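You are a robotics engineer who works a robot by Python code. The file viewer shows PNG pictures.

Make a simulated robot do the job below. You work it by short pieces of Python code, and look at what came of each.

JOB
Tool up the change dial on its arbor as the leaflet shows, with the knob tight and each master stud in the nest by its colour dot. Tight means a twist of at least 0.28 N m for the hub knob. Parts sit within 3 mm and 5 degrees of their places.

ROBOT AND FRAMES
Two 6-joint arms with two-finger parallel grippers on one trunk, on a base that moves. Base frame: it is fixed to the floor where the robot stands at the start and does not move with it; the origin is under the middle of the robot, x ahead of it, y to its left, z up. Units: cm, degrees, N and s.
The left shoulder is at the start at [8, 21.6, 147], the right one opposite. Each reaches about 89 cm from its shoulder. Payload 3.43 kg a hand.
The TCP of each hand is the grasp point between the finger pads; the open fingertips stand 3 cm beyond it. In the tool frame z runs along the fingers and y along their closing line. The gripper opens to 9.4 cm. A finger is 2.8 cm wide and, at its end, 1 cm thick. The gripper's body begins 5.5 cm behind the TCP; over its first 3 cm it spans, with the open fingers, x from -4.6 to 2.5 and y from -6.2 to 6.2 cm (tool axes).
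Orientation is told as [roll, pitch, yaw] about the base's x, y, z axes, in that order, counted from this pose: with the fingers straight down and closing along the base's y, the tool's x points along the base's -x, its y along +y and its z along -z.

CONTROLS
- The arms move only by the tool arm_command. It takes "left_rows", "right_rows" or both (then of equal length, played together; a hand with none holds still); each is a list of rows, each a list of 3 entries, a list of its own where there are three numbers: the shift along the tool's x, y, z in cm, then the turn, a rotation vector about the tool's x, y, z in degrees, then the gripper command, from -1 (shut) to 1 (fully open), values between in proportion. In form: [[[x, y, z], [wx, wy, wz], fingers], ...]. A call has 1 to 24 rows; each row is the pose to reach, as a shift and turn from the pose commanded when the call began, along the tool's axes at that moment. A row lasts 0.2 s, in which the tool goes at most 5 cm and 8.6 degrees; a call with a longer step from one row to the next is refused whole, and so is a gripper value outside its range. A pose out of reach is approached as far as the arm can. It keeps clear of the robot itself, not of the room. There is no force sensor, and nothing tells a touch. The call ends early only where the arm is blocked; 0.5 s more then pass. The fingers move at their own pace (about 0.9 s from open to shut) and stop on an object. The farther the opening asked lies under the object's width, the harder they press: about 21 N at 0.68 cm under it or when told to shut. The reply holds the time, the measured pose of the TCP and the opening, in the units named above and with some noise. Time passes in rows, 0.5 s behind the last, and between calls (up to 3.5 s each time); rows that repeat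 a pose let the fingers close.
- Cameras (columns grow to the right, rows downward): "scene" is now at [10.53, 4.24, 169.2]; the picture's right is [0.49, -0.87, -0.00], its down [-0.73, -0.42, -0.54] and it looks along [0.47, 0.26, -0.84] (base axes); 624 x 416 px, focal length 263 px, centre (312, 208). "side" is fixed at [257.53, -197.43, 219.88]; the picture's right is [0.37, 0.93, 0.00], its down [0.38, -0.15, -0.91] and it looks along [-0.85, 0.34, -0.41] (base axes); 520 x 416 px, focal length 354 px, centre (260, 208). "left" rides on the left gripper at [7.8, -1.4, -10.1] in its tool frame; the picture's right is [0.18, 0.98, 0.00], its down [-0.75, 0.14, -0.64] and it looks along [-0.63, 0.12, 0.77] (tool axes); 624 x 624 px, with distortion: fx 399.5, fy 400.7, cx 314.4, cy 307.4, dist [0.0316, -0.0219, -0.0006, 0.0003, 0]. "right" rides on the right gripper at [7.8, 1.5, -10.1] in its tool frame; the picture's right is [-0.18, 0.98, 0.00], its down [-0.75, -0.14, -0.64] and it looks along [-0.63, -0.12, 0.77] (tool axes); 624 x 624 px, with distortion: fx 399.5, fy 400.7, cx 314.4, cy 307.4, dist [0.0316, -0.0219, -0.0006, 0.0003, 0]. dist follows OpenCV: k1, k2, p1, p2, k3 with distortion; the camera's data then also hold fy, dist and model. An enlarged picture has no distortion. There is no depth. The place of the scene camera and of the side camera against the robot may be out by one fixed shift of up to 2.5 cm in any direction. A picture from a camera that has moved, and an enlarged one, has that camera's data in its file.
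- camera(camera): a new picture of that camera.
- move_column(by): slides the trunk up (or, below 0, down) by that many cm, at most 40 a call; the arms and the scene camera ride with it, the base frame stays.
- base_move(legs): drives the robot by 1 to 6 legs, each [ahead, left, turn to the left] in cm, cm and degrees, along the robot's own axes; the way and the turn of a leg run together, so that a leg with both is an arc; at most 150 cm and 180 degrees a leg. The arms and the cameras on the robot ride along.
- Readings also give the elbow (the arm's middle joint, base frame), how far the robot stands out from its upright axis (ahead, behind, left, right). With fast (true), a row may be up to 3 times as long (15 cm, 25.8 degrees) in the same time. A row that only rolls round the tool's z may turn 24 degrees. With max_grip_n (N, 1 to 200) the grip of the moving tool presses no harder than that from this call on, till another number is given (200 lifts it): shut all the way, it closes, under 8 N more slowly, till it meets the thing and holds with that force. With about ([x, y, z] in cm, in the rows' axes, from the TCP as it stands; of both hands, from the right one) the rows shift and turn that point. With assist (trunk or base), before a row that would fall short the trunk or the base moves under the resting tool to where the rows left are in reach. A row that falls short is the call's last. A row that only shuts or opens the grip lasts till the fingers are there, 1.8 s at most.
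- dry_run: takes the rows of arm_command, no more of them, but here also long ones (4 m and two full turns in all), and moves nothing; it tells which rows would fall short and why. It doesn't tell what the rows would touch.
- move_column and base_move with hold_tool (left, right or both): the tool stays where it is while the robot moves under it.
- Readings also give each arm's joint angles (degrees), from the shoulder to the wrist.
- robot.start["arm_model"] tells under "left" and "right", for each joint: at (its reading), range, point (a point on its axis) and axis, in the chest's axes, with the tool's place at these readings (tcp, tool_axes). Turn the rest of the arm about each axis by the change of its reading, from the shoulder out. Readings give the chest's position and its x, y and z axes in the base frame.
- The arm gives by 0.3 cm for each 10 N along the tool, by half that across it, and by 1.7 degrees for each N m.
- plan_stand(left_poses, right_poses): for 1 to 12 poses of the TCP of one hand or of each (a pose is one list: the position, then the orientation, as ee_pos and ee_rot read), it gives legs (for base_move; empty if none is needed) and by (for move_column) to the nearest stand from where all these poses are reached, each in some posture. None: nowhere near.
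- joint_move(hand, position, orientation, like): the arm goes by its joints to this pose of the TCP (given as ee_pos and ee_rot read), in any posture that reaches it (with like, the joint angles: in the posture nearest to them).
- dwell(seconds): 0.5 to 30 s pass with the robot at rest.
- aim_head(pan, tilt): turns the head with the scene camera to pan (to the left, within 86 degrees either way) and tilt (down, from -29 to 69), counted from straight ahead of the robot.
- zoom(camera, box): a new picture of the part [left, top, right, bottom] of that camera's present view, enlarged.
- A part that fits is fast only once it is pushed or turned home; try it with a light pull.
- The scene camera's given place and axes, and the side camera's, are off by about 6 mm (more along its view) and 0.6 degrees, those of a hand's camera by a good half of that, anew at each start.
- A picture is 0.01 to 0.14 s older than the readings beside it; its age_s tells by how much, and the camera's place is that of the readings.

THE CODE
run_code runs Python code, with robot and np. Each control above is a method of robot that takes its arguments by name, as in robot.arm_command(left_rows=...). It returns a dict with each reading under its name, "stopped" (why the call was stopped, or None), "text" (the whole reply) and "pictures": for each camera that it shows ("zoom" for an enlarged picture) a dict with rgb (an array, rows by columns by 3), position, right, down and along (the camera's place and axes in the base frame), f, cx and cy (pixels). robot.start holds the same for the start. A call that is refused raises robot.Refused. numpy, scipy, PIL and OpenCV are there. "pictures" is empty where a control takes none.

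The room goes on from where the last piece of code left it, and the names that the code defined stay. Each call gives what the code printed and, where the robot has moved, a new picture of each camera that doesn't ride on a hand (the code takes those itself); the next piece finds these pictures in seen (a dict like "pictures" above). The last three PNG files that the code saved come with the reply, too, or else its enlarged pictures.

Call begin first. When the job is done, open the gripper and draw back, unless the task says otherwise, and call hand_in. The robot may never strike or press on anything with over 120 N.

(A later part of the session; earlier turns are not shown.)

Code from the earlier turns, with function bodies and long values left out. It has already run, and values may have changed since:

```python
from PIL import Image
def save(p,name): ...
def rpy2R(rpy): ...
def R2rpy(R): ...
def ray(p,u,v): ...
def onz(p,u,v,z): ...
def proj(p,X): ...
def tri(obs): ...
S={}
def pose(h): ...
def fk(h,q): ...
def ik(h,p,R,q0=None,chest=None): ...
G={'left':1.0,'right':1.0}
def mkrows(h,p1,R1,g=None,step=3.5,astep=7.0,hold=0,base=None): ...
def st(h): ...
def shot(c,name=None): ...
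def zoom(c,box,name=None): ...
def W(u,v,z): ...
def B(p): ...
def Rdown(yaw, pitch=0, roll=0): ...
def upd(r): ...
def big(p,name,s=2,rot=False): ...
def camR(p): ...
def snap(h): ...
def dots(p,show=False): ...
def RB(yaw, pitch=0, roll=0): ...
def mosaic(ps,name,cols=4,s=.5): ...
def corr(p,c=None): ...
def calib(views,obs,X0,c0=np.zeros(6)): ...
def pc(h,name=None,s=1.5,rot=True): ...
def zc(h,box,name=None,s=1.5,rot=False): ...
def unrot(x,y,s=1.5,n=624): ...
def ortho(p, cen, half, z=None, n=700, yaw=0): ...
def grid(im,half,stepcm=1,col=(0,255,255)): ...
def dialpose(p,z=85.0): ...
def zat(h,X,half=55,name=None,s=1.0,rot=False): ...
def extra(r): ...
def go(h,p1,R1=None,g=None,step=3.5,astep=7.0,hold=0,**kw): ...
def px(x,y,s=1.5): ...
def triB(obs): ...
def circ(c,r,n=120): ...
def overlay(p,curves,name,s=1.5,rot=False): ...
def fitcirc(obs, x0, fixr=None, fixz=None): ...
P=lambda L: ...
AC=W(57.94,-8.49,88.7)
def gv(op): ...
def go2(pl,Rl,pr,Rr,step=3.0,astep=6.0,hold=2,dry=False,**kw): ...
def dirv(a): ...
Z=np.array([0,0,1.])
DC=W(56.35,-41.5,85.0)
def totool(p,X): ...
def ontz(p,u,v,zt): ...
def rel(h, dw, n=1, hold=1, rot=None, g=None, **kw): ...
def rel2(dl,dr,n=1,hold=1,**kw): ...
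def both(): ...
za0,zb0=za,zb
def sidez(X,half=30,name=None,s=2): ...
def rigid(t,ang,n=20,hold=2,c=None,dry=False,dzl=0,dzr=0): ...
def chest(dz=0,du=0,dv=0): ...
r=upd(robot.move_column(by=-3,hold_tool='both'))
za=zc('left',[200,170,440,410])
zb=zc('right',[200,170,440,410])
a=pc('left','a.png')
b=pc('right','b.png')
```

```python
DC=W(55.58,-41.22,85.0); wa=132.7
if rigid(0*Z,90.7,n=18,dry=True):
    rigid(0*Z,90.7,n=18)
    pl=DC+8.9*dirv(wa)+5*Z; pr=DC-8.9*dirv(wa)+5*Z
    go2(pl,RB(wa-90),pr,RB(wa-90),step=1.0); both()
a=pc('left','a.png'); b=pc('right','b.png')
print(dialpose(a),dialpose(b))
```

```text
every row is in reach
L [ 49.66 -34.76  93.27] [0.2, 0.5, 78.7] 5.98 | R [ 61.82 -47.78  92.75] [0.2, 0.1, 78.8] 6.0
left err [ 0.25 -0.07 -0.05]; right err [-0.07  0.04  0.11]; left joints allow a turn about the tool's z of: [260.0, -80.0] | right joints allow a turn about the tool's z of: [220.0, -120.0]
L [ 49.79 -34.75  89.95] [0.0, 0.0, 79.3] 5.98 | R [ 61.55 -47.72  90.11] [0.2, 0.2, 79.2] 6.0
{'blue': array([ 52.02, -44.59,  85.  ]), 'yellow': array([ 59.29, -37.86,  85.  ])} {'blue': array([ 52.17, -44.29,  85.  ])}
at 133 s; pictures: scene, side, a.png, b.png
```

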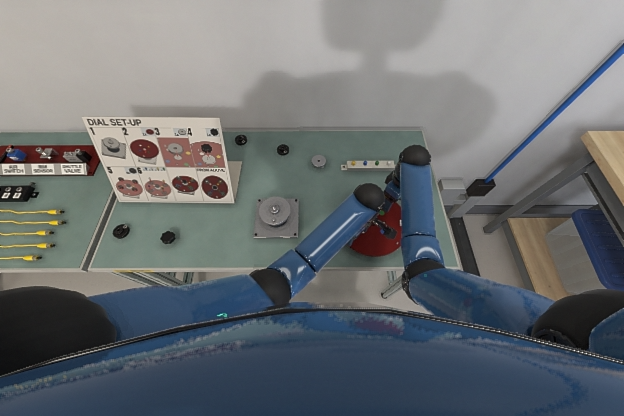

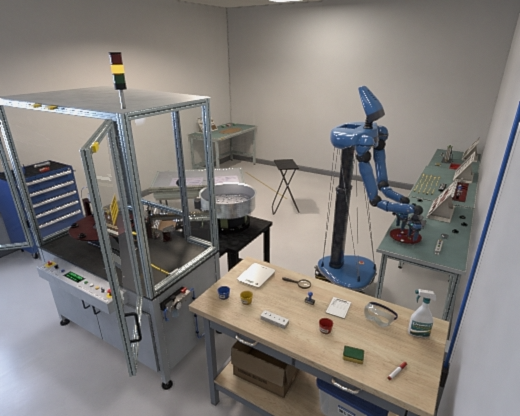

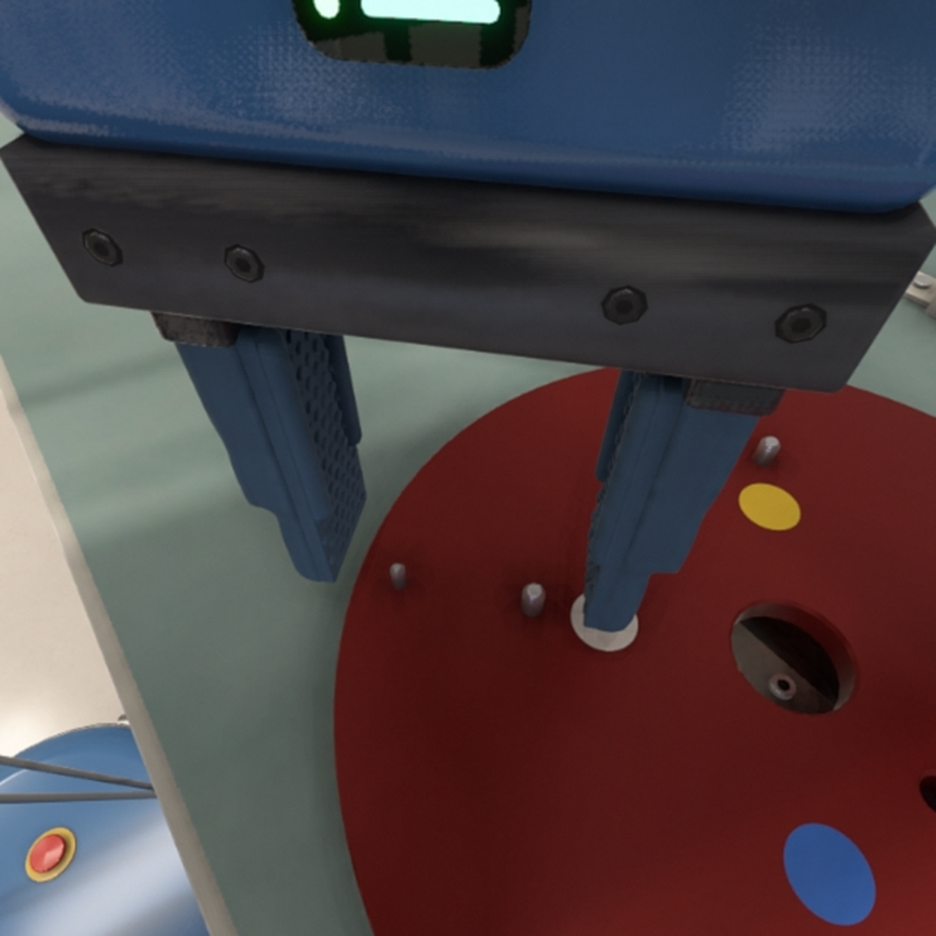

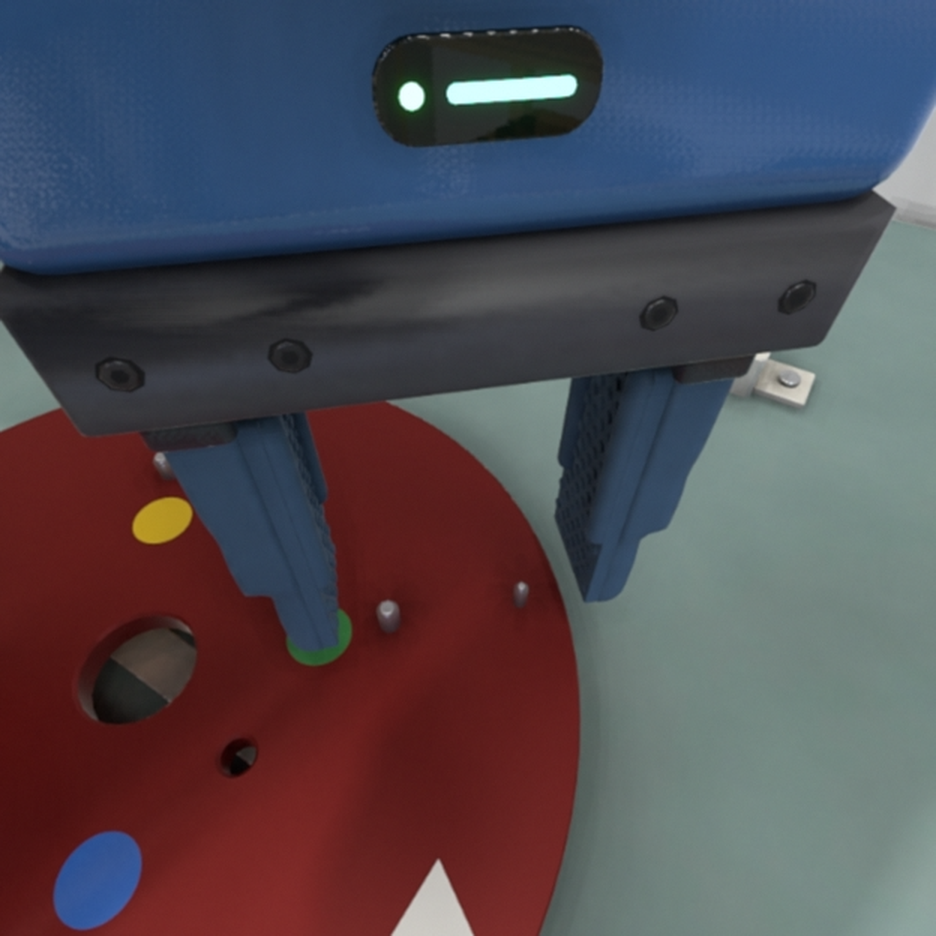

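```python
for p,L in((a,[(398,568),(533,590)]),(b,[(521,586),(387,607)])):
    print([totool(p,onz(p,*unrot(*uv),86.0)) for uv in L])
rel2(-1.85*Z+W(-.1,.05,0),-2.05*Z,n=6,hold=2); both()
for i in range(3):
    zl,zr=pose('left')[0][2],pose('right')[0][2]
    if zl<88.12 and zr<88.05: break
    rel2(-min(.15,max(0,zl-88.02))*Z,-min(.15,max(0,zr-87.95))*Z,hold=2); both()
G['left']=G['right']=gv(4.9); rel2(0*Z,0*Z,hold=3); both()
G['left']=G['right']=-1; rel2(0*Z,0*Z,hold=6); both()
za0=zc('left',[200,170,440,410]); zb0=zc('right',[200,170,440,410])
rel2(1.2*Z,1.35*Z,n=6,hold=2); both()
za=zc('left',[200,170,440,410]); zb=zc('right',[200,170,440,410])
mosaic([za0,za,zb0,zb],'a.png',2,.8)
```

```text
[array([0.09, 2.03, 3.95]), array([ 0.08, -1.74,  3.95])]
[array([-0.29, -1.92,  4.1 ]), array([-0.34,  1.85,  4.12])]
L [ 49.5  -34.66  88.06] [0.0, 0.0, 79.3] 5.98 | R [ 61.52 -47.64  88.19] [0.2, 0.2, 79.3] 6.0
L [ 49.51 -34.65  88.06] [0.0, 0.0, 79.3] 5.98 | R [ 61.61 -47.71  88.06] [0.2, 0.2, 79.3] 6.0
L [ 49.48 -34.65  88.07] [0.0, 0.0, 79.3] 5.98 | R [ 61.6  -47.62  87.91] [0.1, 0.1, 79.2] 6.0
L [ 49.51 -34.65  88.04] [0.0, 0.0, 79.3] 4.9 | R [ 61.61 -47.59  87.92] [0.0, 0.1, 79.2] 4.85
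L [ 49.53 -34.68  88.03] [-0.3, -0.1, 79.2] 4.26 | R [ 61.59 -47.57  87.93] [0.1, 0.1, 79.3] 4.3
L [ 49.73 -34.62  88.92] [-0.3, 0.0, 78.8] 4.26 | R [ 61.47 -47.63  88.99] [0.4, 0.1, 79.0] 4.3
at 141 s; pictures: scene, side, a.png
```

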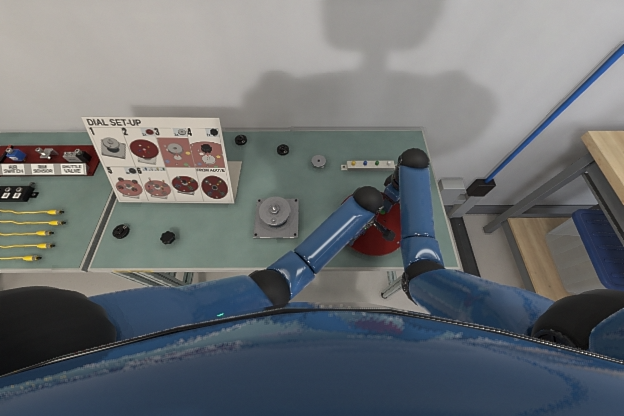

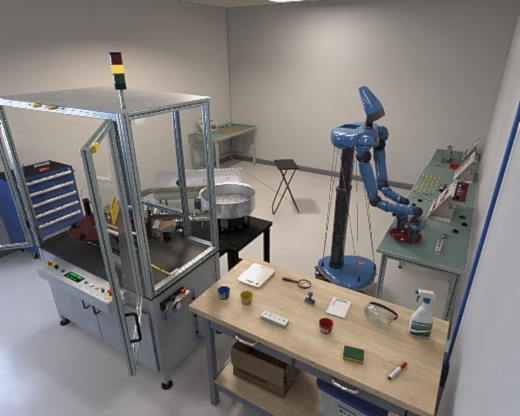

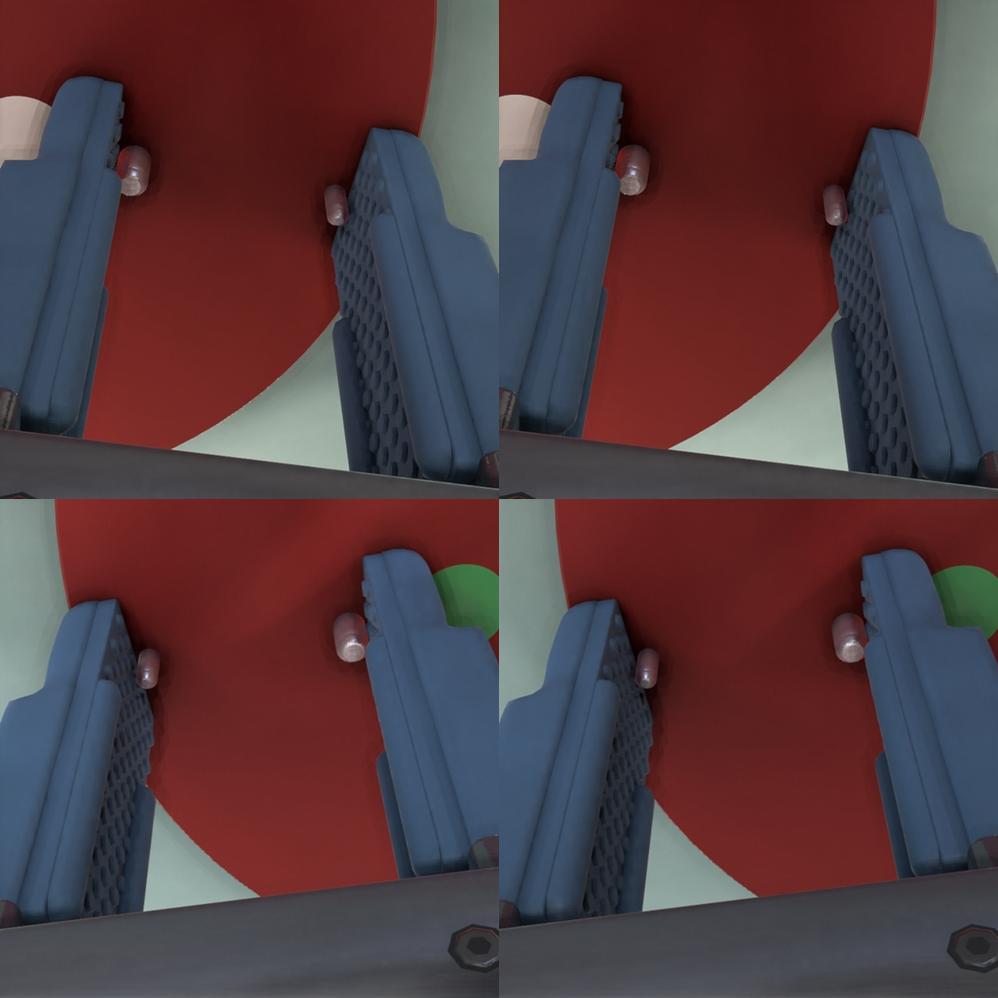

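```python
for k in range(2):
    if rigid(W(0,0.3,0),-43.7,n=22,dry=True): rigid(W(0,0.3,0),-43.7,n=22)
za=zc('left',[200,170,440,410]); zb=zc('right',[200,170,440,410])
mosaic([za0,za,zb0,zb],'a.png',2,.8)
a=pc('left','b.png'); b=pc('right','c.png')
```

```text
every row is in reach
L [ 55.71 -32.24  88.97] [-0.3, 0.1, 35.3] 4.26 | R [ 55.49 -49.68  89.04] [0.3, 0.1, 35.3] 4.3
every row is in reach
L [ 61.63 -34.32  88.92] [-0.2, 0.0, -8.4] 4.26 | R [ 49.42 -46.78  88.94] [0.5, 0.0, -8.4] 4.3
at 151 s; pictures: scene, side, a.png, b.png, c.png
```

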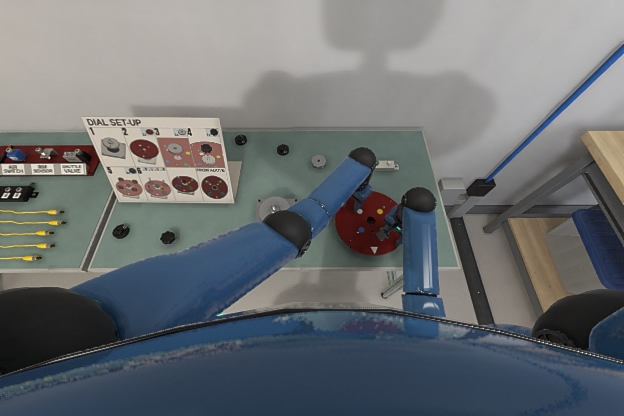

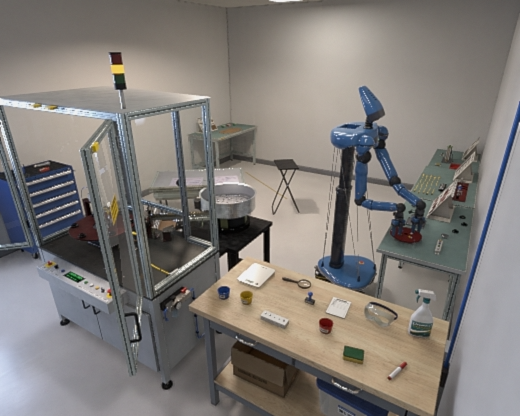

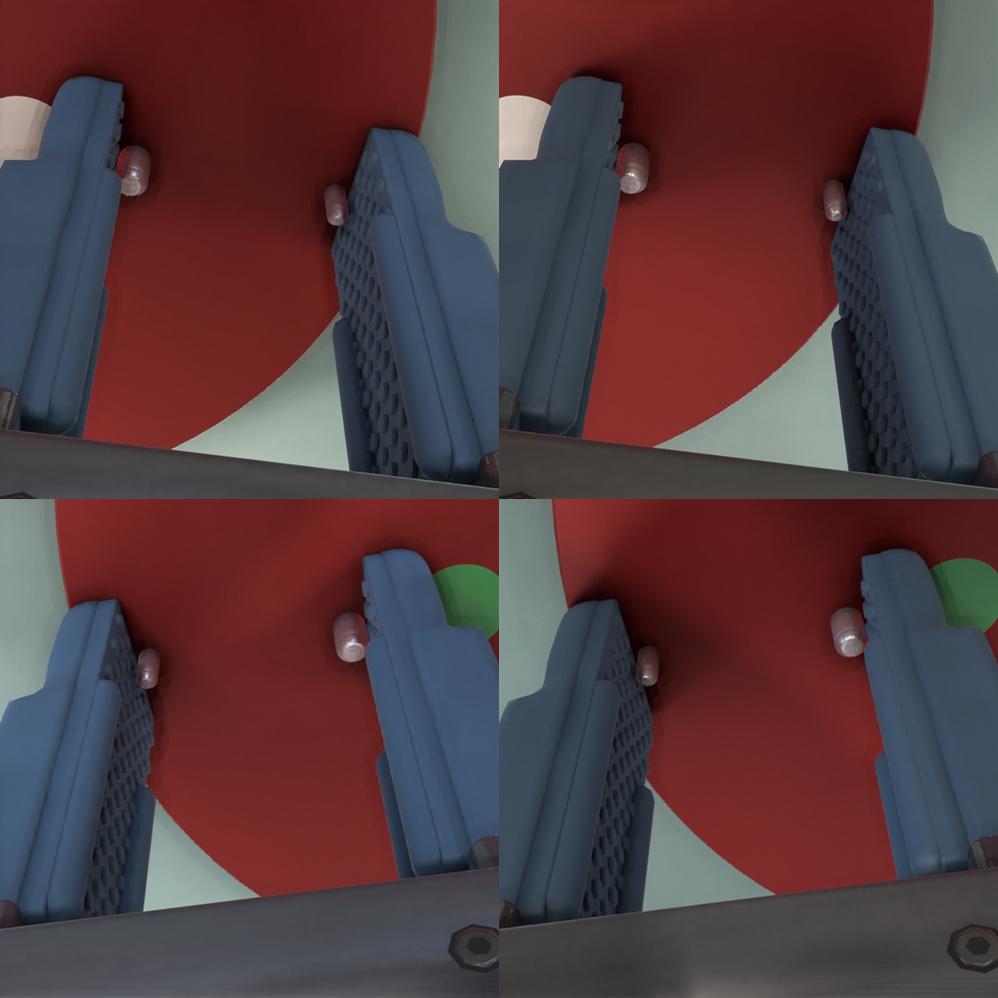

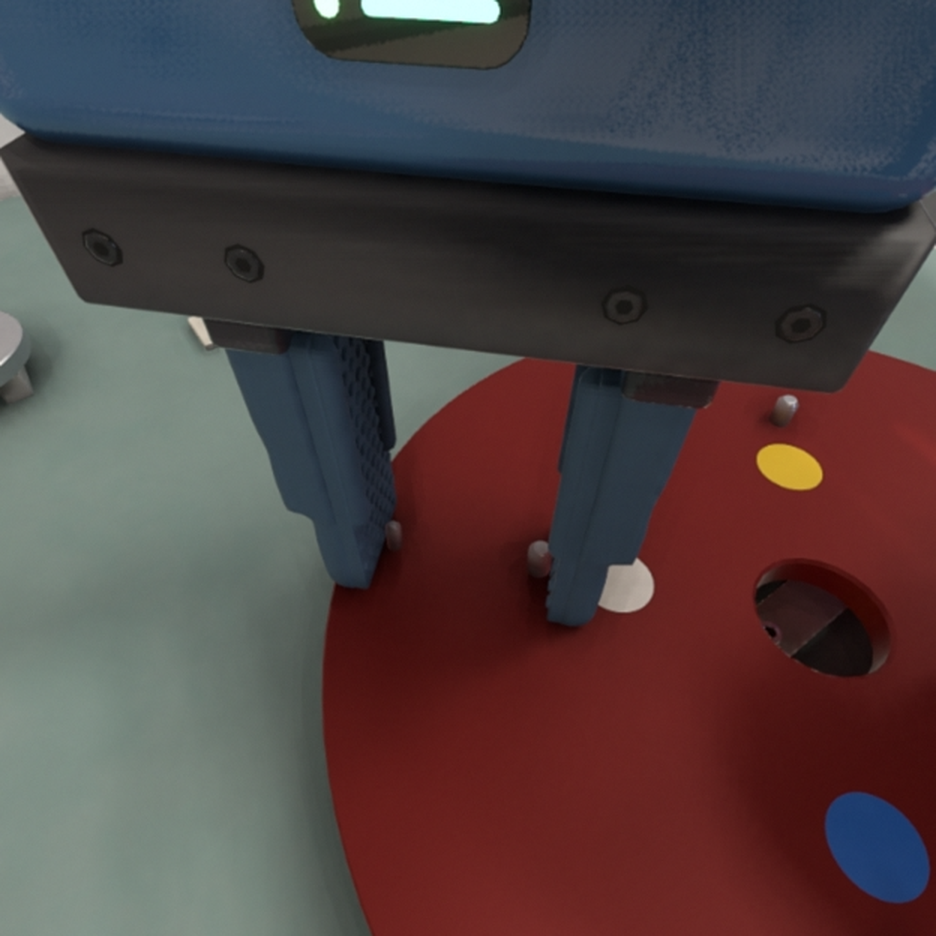

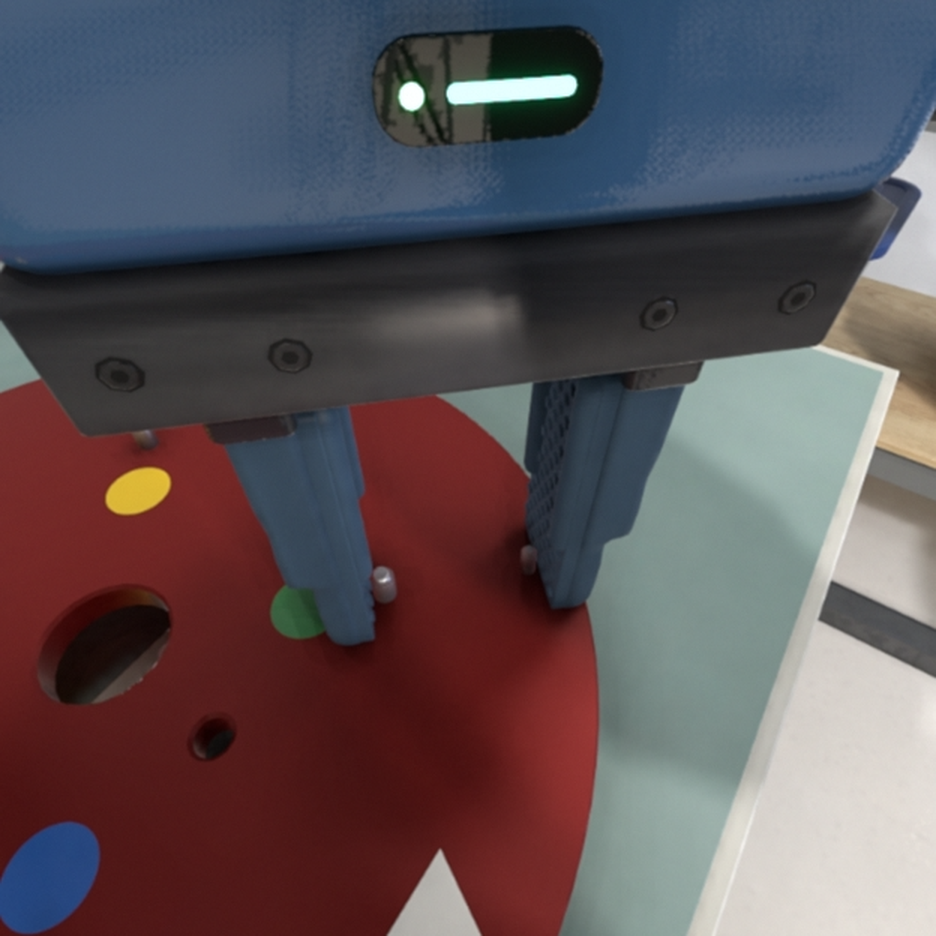

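```python
rel2(-1.2*Z,-1.3*Z,n=6,hold=2); both()
G['left']=G['right']=gv(5.2); rel2(0*Z,0*Z,hold=5); both()
for i in range(2):
    zl,zr=pose('left')[0][2],pose('right')[0][2]
    if zl<88.08 and zr<88.0: break
    rel2(-min(.15,max(0,zl-88.0))*Z,-min(.15,max(0,zr-87.92))*Z,hold=2); both()
a=pc('left'); b=pc('right'); print(dialpose(a),dialpose(b))
G['left']=G['right']=-1; rel2(0*Z,0*Z,hold=7); both()
za0=zc('left',[200,170,440,410]); zb0=zc('right',[200,170,440,410])
a=pc('left'); b=pc('right'); print(dialpose(a),dialpose(b))
gl0,gr0=pose('left'),pose('right')
mosaic([za,za0,zb,zb0],'a.png',2,.8)
```

```text
L [ 61.65 -34.51  88.21] [-0.2, -0.1, -8.3] 4.26 | R [ 49.66 -46.85  88.22] [0.6, -0.1, -8.2] 4.3
L [ 61.64 -34.22  87.98] [-0.1, -0.1, -8.3] 5.2 | R [ 49.44 -47.12  88.1 ] [0.1, -0.1, -8.2] 5.18
L [ 61.59 -34.22  87.98] [-0.1, -0.1, -8.3] 5.2 | R [ 49.46 -47.1   88.09] [-0.1, 0.0, -8.1] 5.23
L [ 61.84 -34.39  88.08] [0.0, -0.2, -8.4] 5.2 | R [ 49.46 -47.1   88.09] [-0.1, 0.0, -8.1] 5.23
{'blue': array([ 51.95, -37.43,  85.  ]), 'yellow': array([ 59.09, -44.41,  85.  ])} {'yellow': array([ 59.32, -44.12,  85.  ])}
L [ 61.61 -34.41  88.07] [0.0, 0.0, -8.2] 4.29 | R [ 49.44 -46.9   88.08] [0.2, -0.2, -8.2] 4.27
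{'blue': array([ 51.93, -37.27,  85.  ]), 'yellow': array([ 59.01, -44.16,  85.  ])} {'yellow': array([ 59.31, -44.25,  85.  ])}
at 159 s; pictures: scene, side, a.png
```

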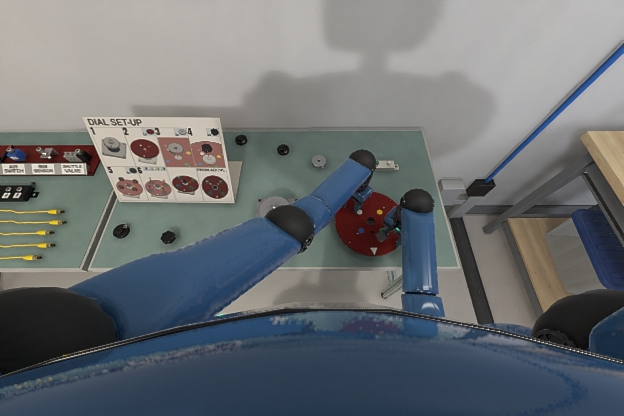

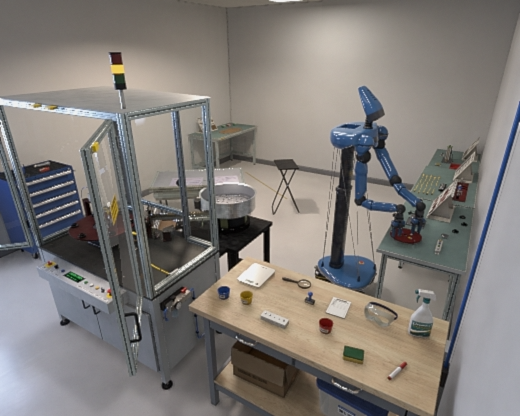

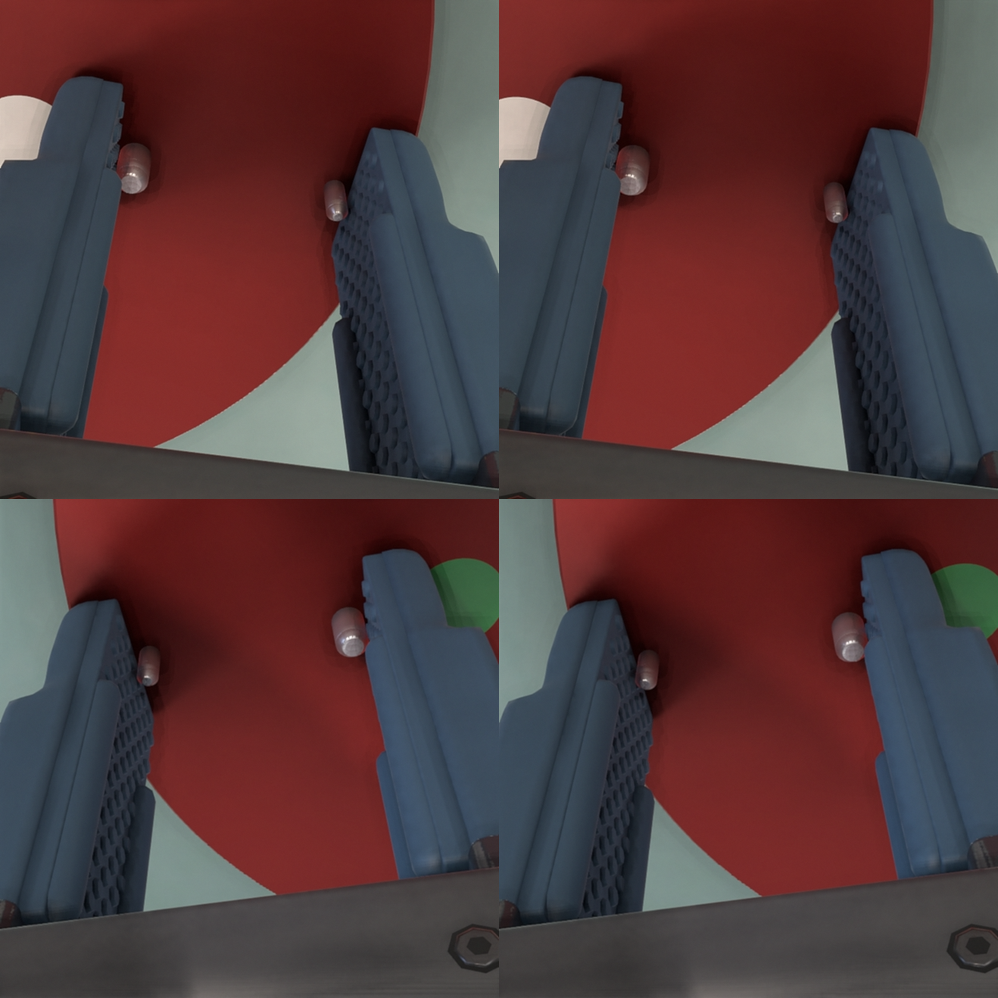

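```python
sc=seen['scene']; print('easel corner',B(onz(sc,233,204,82)),B(onz(sc,242,161,82)))
if rigid(8.9*Z,0,n=16,dry=True): rigid(8.9*Z,0,n=16,dzr=.1)
za=zc('left',[200,170,440,410]); zb=zc('right',[200,170,440,410])
if rigid(W(1,12,0),0,n=16,dry=True): rigid(W(1,12,0),0,n=16)
za2=zc('left',[200,170,440,410]); zb2=zc('right',[200,170,440,410])
mosaic([za0,za,za2,zb0,zb,zb2],'a.png',3,.8)
sidez((pose('left')[0]+pose('right')[0])/2-5*Z,35,'b.png');
```

```text
easel corner [64.76  6.65 82.  ] [84.28  5.9  82.  ]
every row is in reach
L [ 61.76 -34.4   96.93] [-0.1, 0.0, -8.5] 4.28 | R [ 49.55 -46.97  96.49] [0.4, 0.0, -8.0] 4.27
every row is in reach
L [ 62.77 -22.22  96.91] [-0.2, -0.1, -8.3] 4.28 | R [ 50.63 -34.91  96.53] [0.4, 0.0, -7.9] 4.27
at 167 s; pictures: scene, side, a.png, b.png
```

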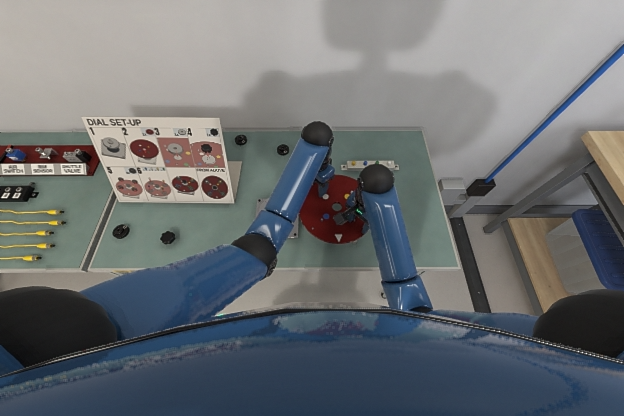

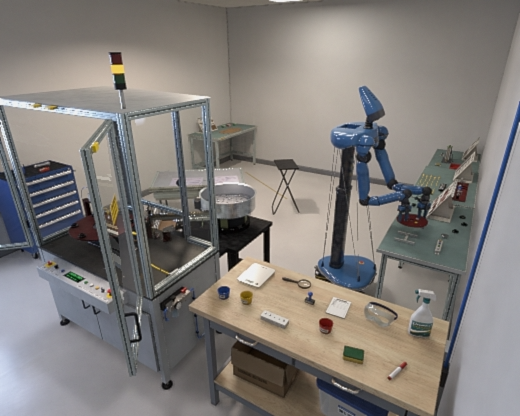

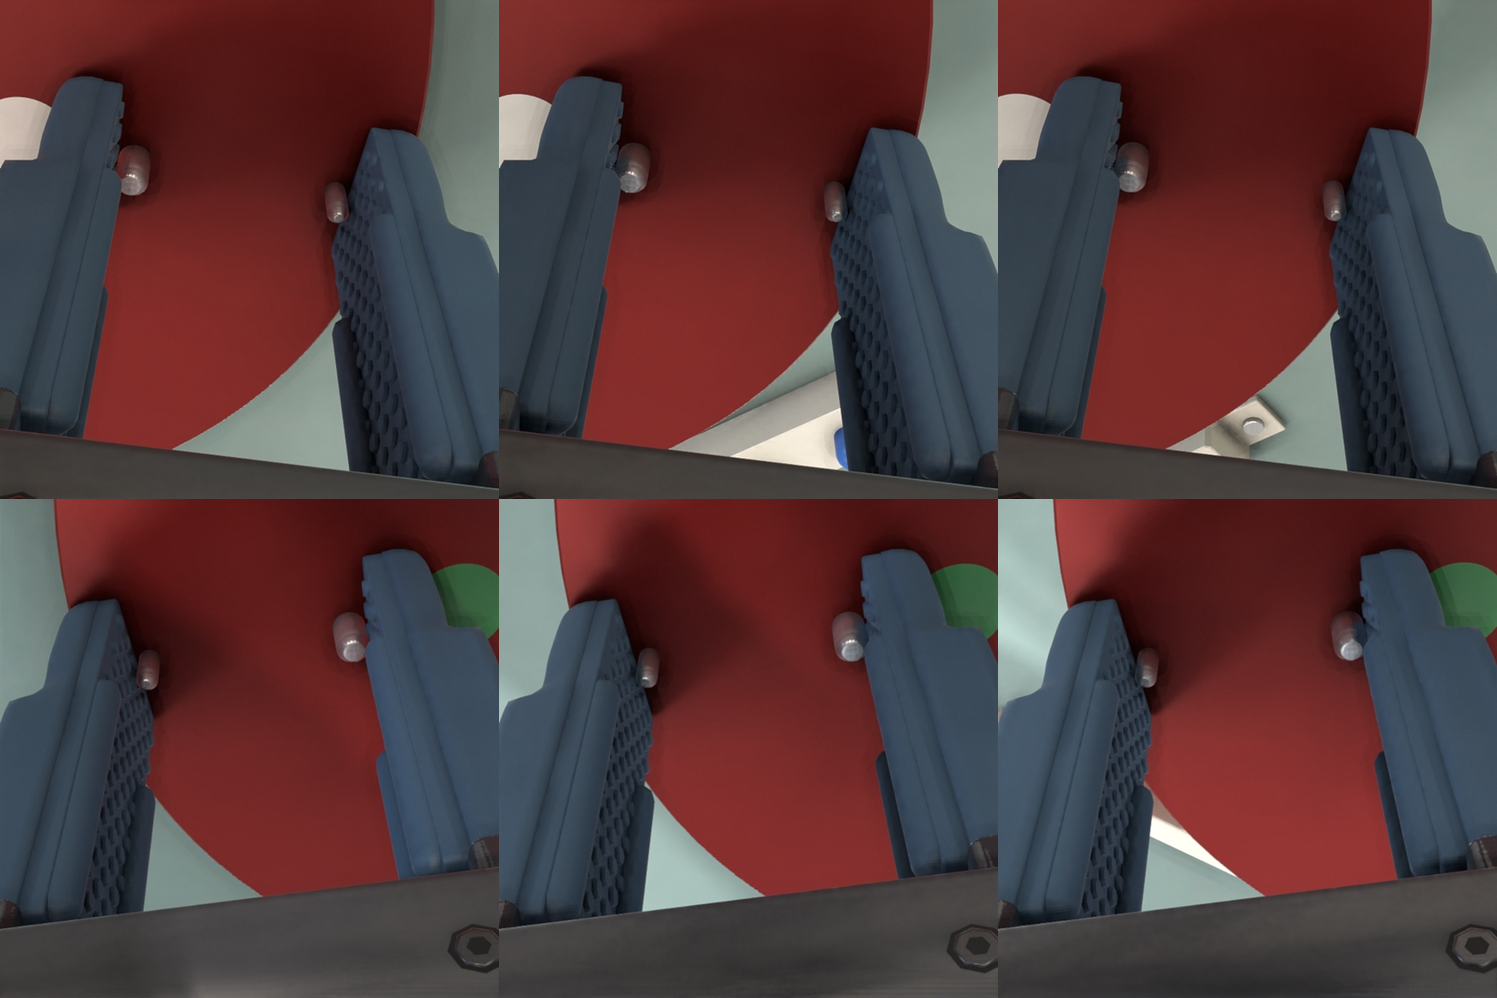

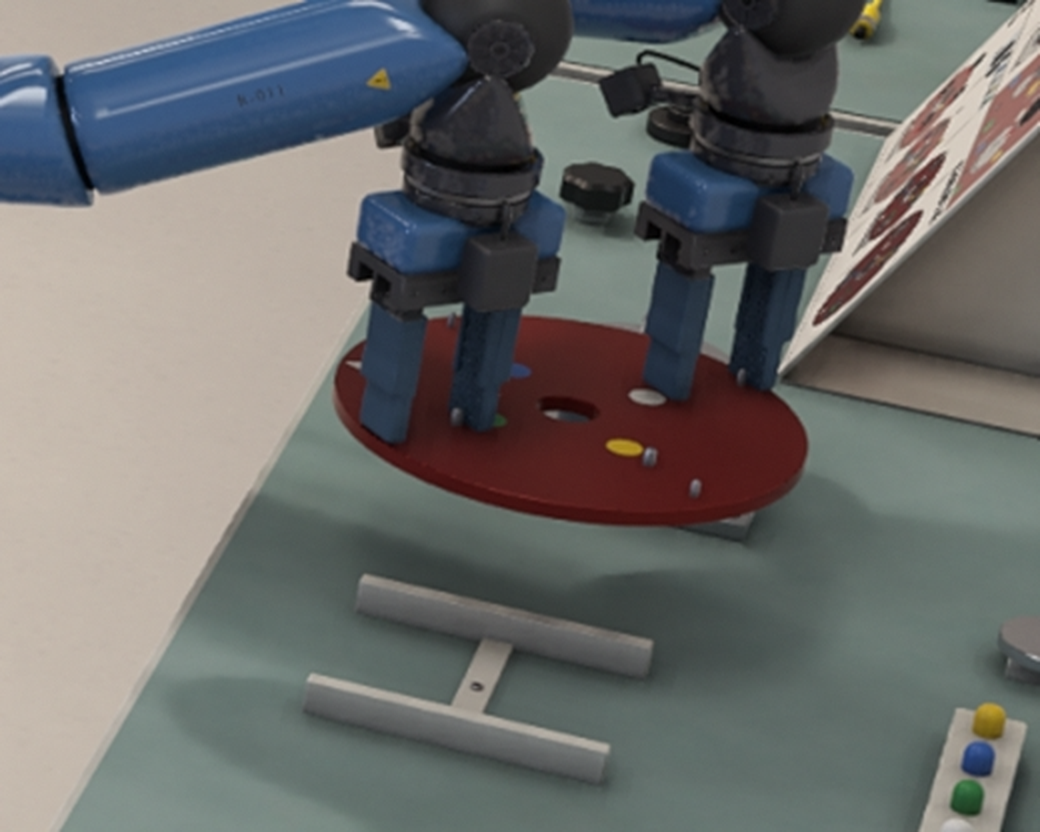

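```python
def mid(): return (pose('left')[0]+pose('right')[0])/2
def lineang():
    d=B(pose('left')[0]-pose('right')[0]); return np.degrees(np.arctan2(d[1],d[0]))
t=AC-mid(); t[2]=0; print(B(t),lineang())
if rigid(t,0,n=22,dry=True): rigid(t,0,n=22,dzr=.3)
print(B(mid()),lineang())
za=zc('left',[200,170,440,410]); zb=zc('right',[200,170,440,410])
mosaic([za0,za,zb0,zb],'a.png',2,.6)
a=pc('left','b.png'); b=pc('right','c.png')
```

```text
[ 1.24 20.08  0.  ] 46.26850597263005
every row is in reach
L [63.84 -2.   97.16] [0.0, 0.1, -8.3] 4.29 | R [ 51.77 -14.83  96.91] [0.4, -0.1, -8.0] 4.27
[57.8  -8.41 97.03] 46.74947168831696
at 172 s; pictures: scene, side, a.png, b.png, c.png
```

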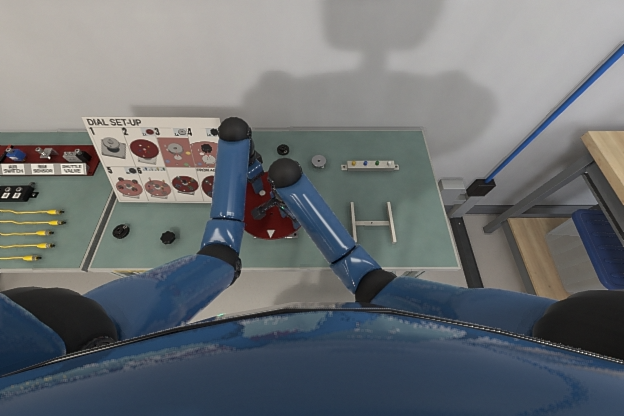

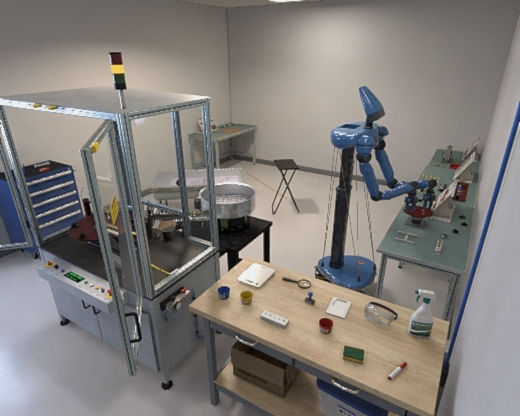

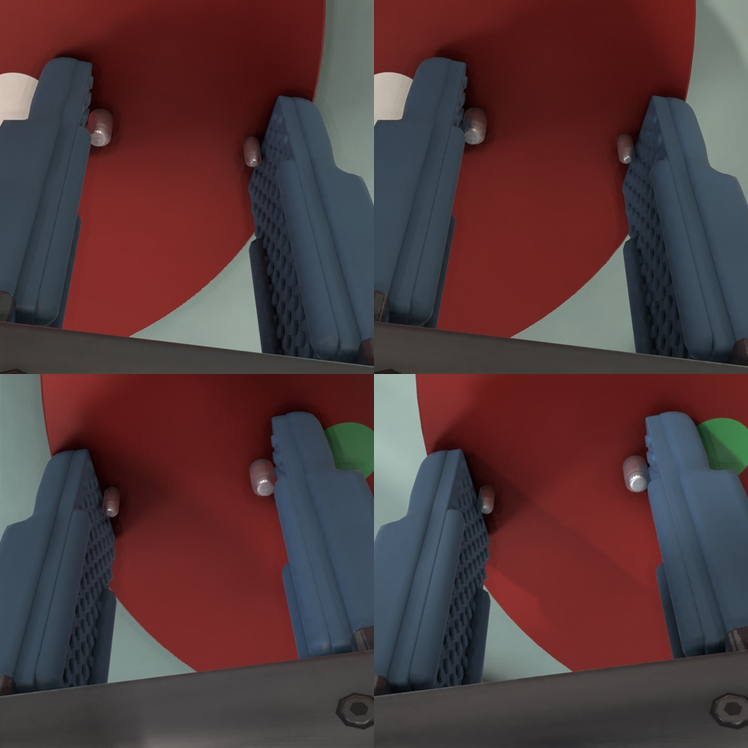

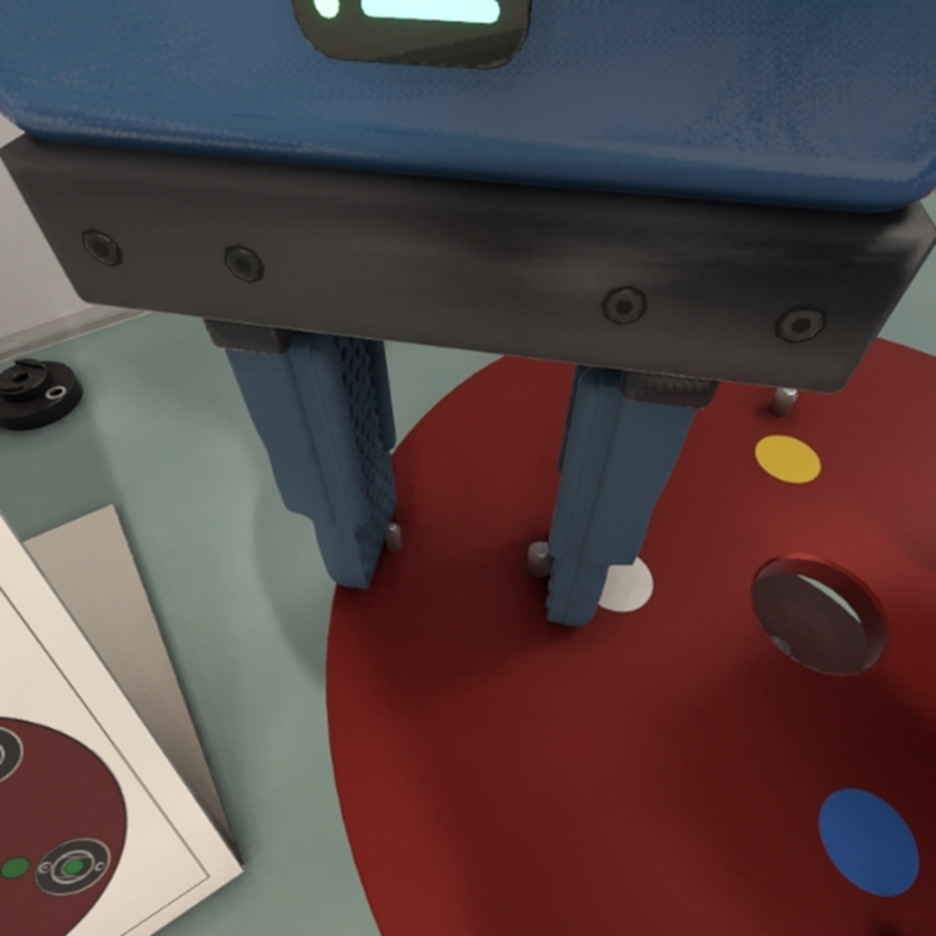

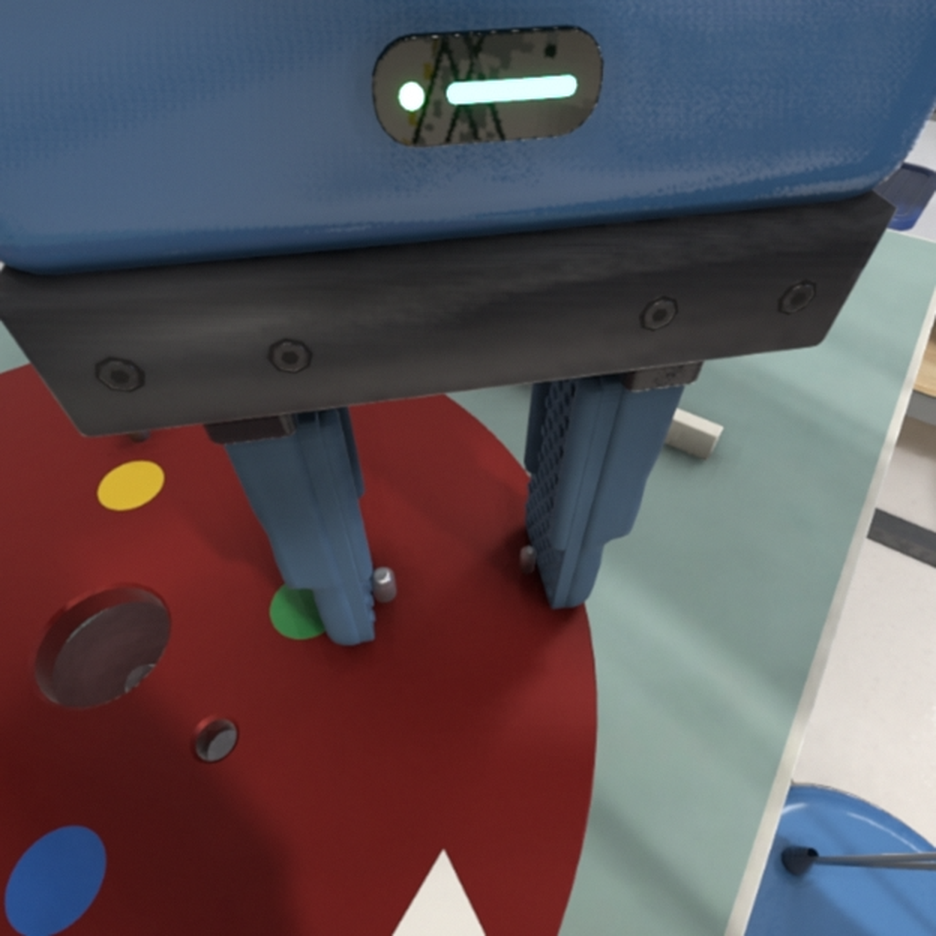

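```python
rigid(W(.1,-.05,-2.5),-1.0,n=10,dzr=.15); print(B(mid()),lineang())
def holeviews():
    c=mid()-3.1*Z
    za=zat('left',c,75); zb=zat('right',c+W(-2,0,0),90)
    return za,zb,c
za,zb,c=holeviews()
Image.fromarray(np.hstack([grid(ortho(za,W(57.94,-8.49,0),3,z=c[2],n=600),3,.5),grid(ortho(zb,W(57.94,-8.49,0),3,z=c[2],n=600),3,.5)])).save('a.png')
big(za,'b.png',1.2,True); big(zb,'c.png',1.2,True); print(c[2])
```

```text
L [64.18 -2.42 94.63] [-0.3, 0.3, -9.4] 4.29 | R [ 51.81 -14.91  94.62] [0.1, -0.1, -9.4] 4.27
[57.99 -8.66 94.62] 45.294794473648054
91.525
at 175 s; pictures: scene, side, a.png, b.png, c.png
```

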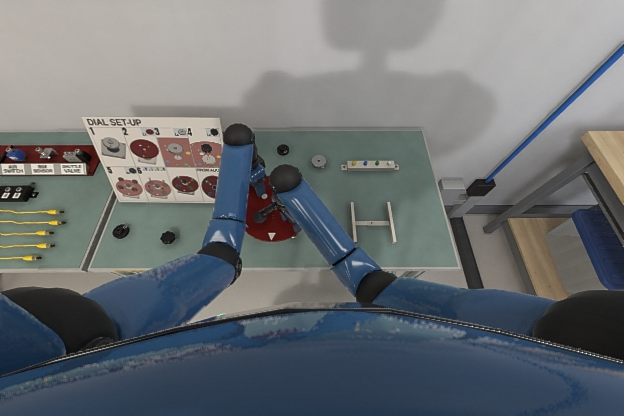

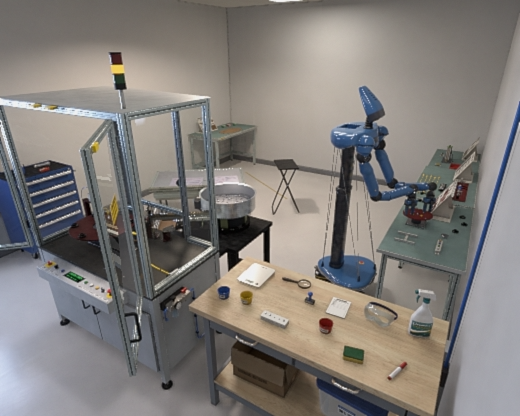

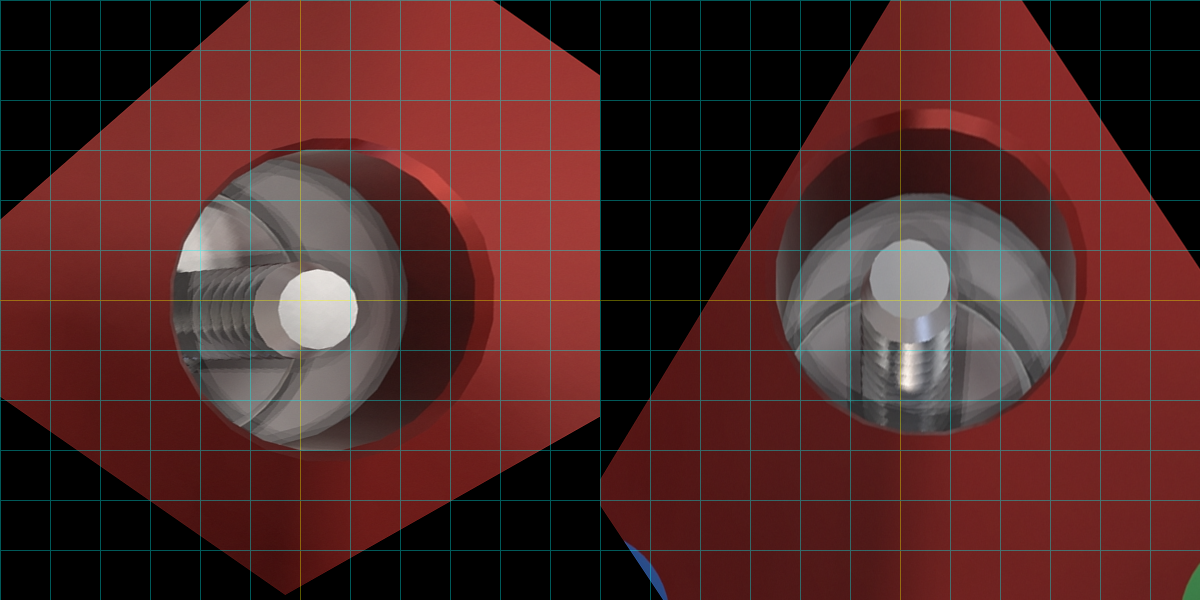

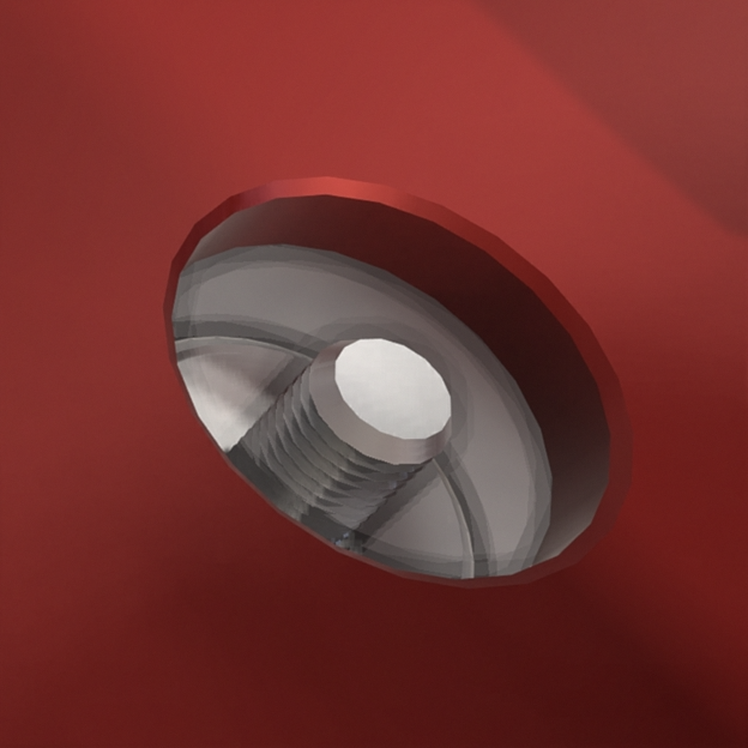

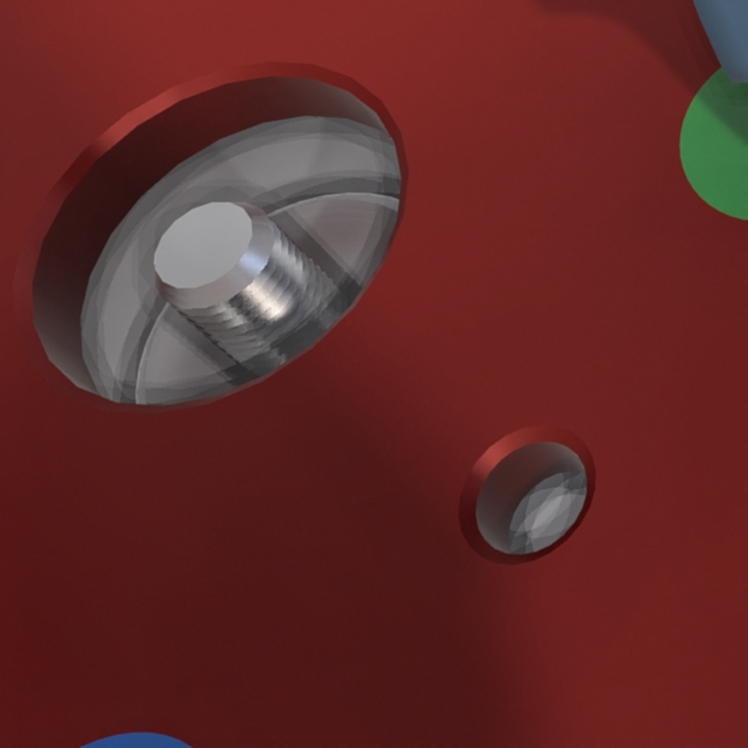

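```python
h1=B(onz(zb,*[623-((x+.5)/1.2-.5) for x in (211,237)],91.5)); h2=B(onz(zb,*[623-((x+.5)/1.2-.5) for x in (528,494)],91.5)); d=h2-h1; print(d,np.degrees(np.arctan2(d[1],d[0])))
rigid(W(-.08,.16,-.5),0.3,n=4); print(B(mid()),lineang())
za,zb,c=holeviews()
Image.fromarray(np.hstack([grid(ortho(za,W(57.94,-8.49,0),3,z=c[2],n=600),3,.5),grid(ortho(zb,W(57.94,-8.49,0),3,z=c[2],n=600),3,.5)])).save('a.png'); print(c[2])
```

```text
[-3.97 -0.07  0.  ] -179.0320001896412
L [64.16 -2.09 94.  ] [-0.4, 0.3, -9.1] 4.29 | R [ 51.73 -14.6   94.  ] [-0.1, 0.0, -9.1] 4.27
[57.94 -8.35 94.  ] 45.18969122506791
90.9
at 176 s; pictures: scene, side, a.png
```

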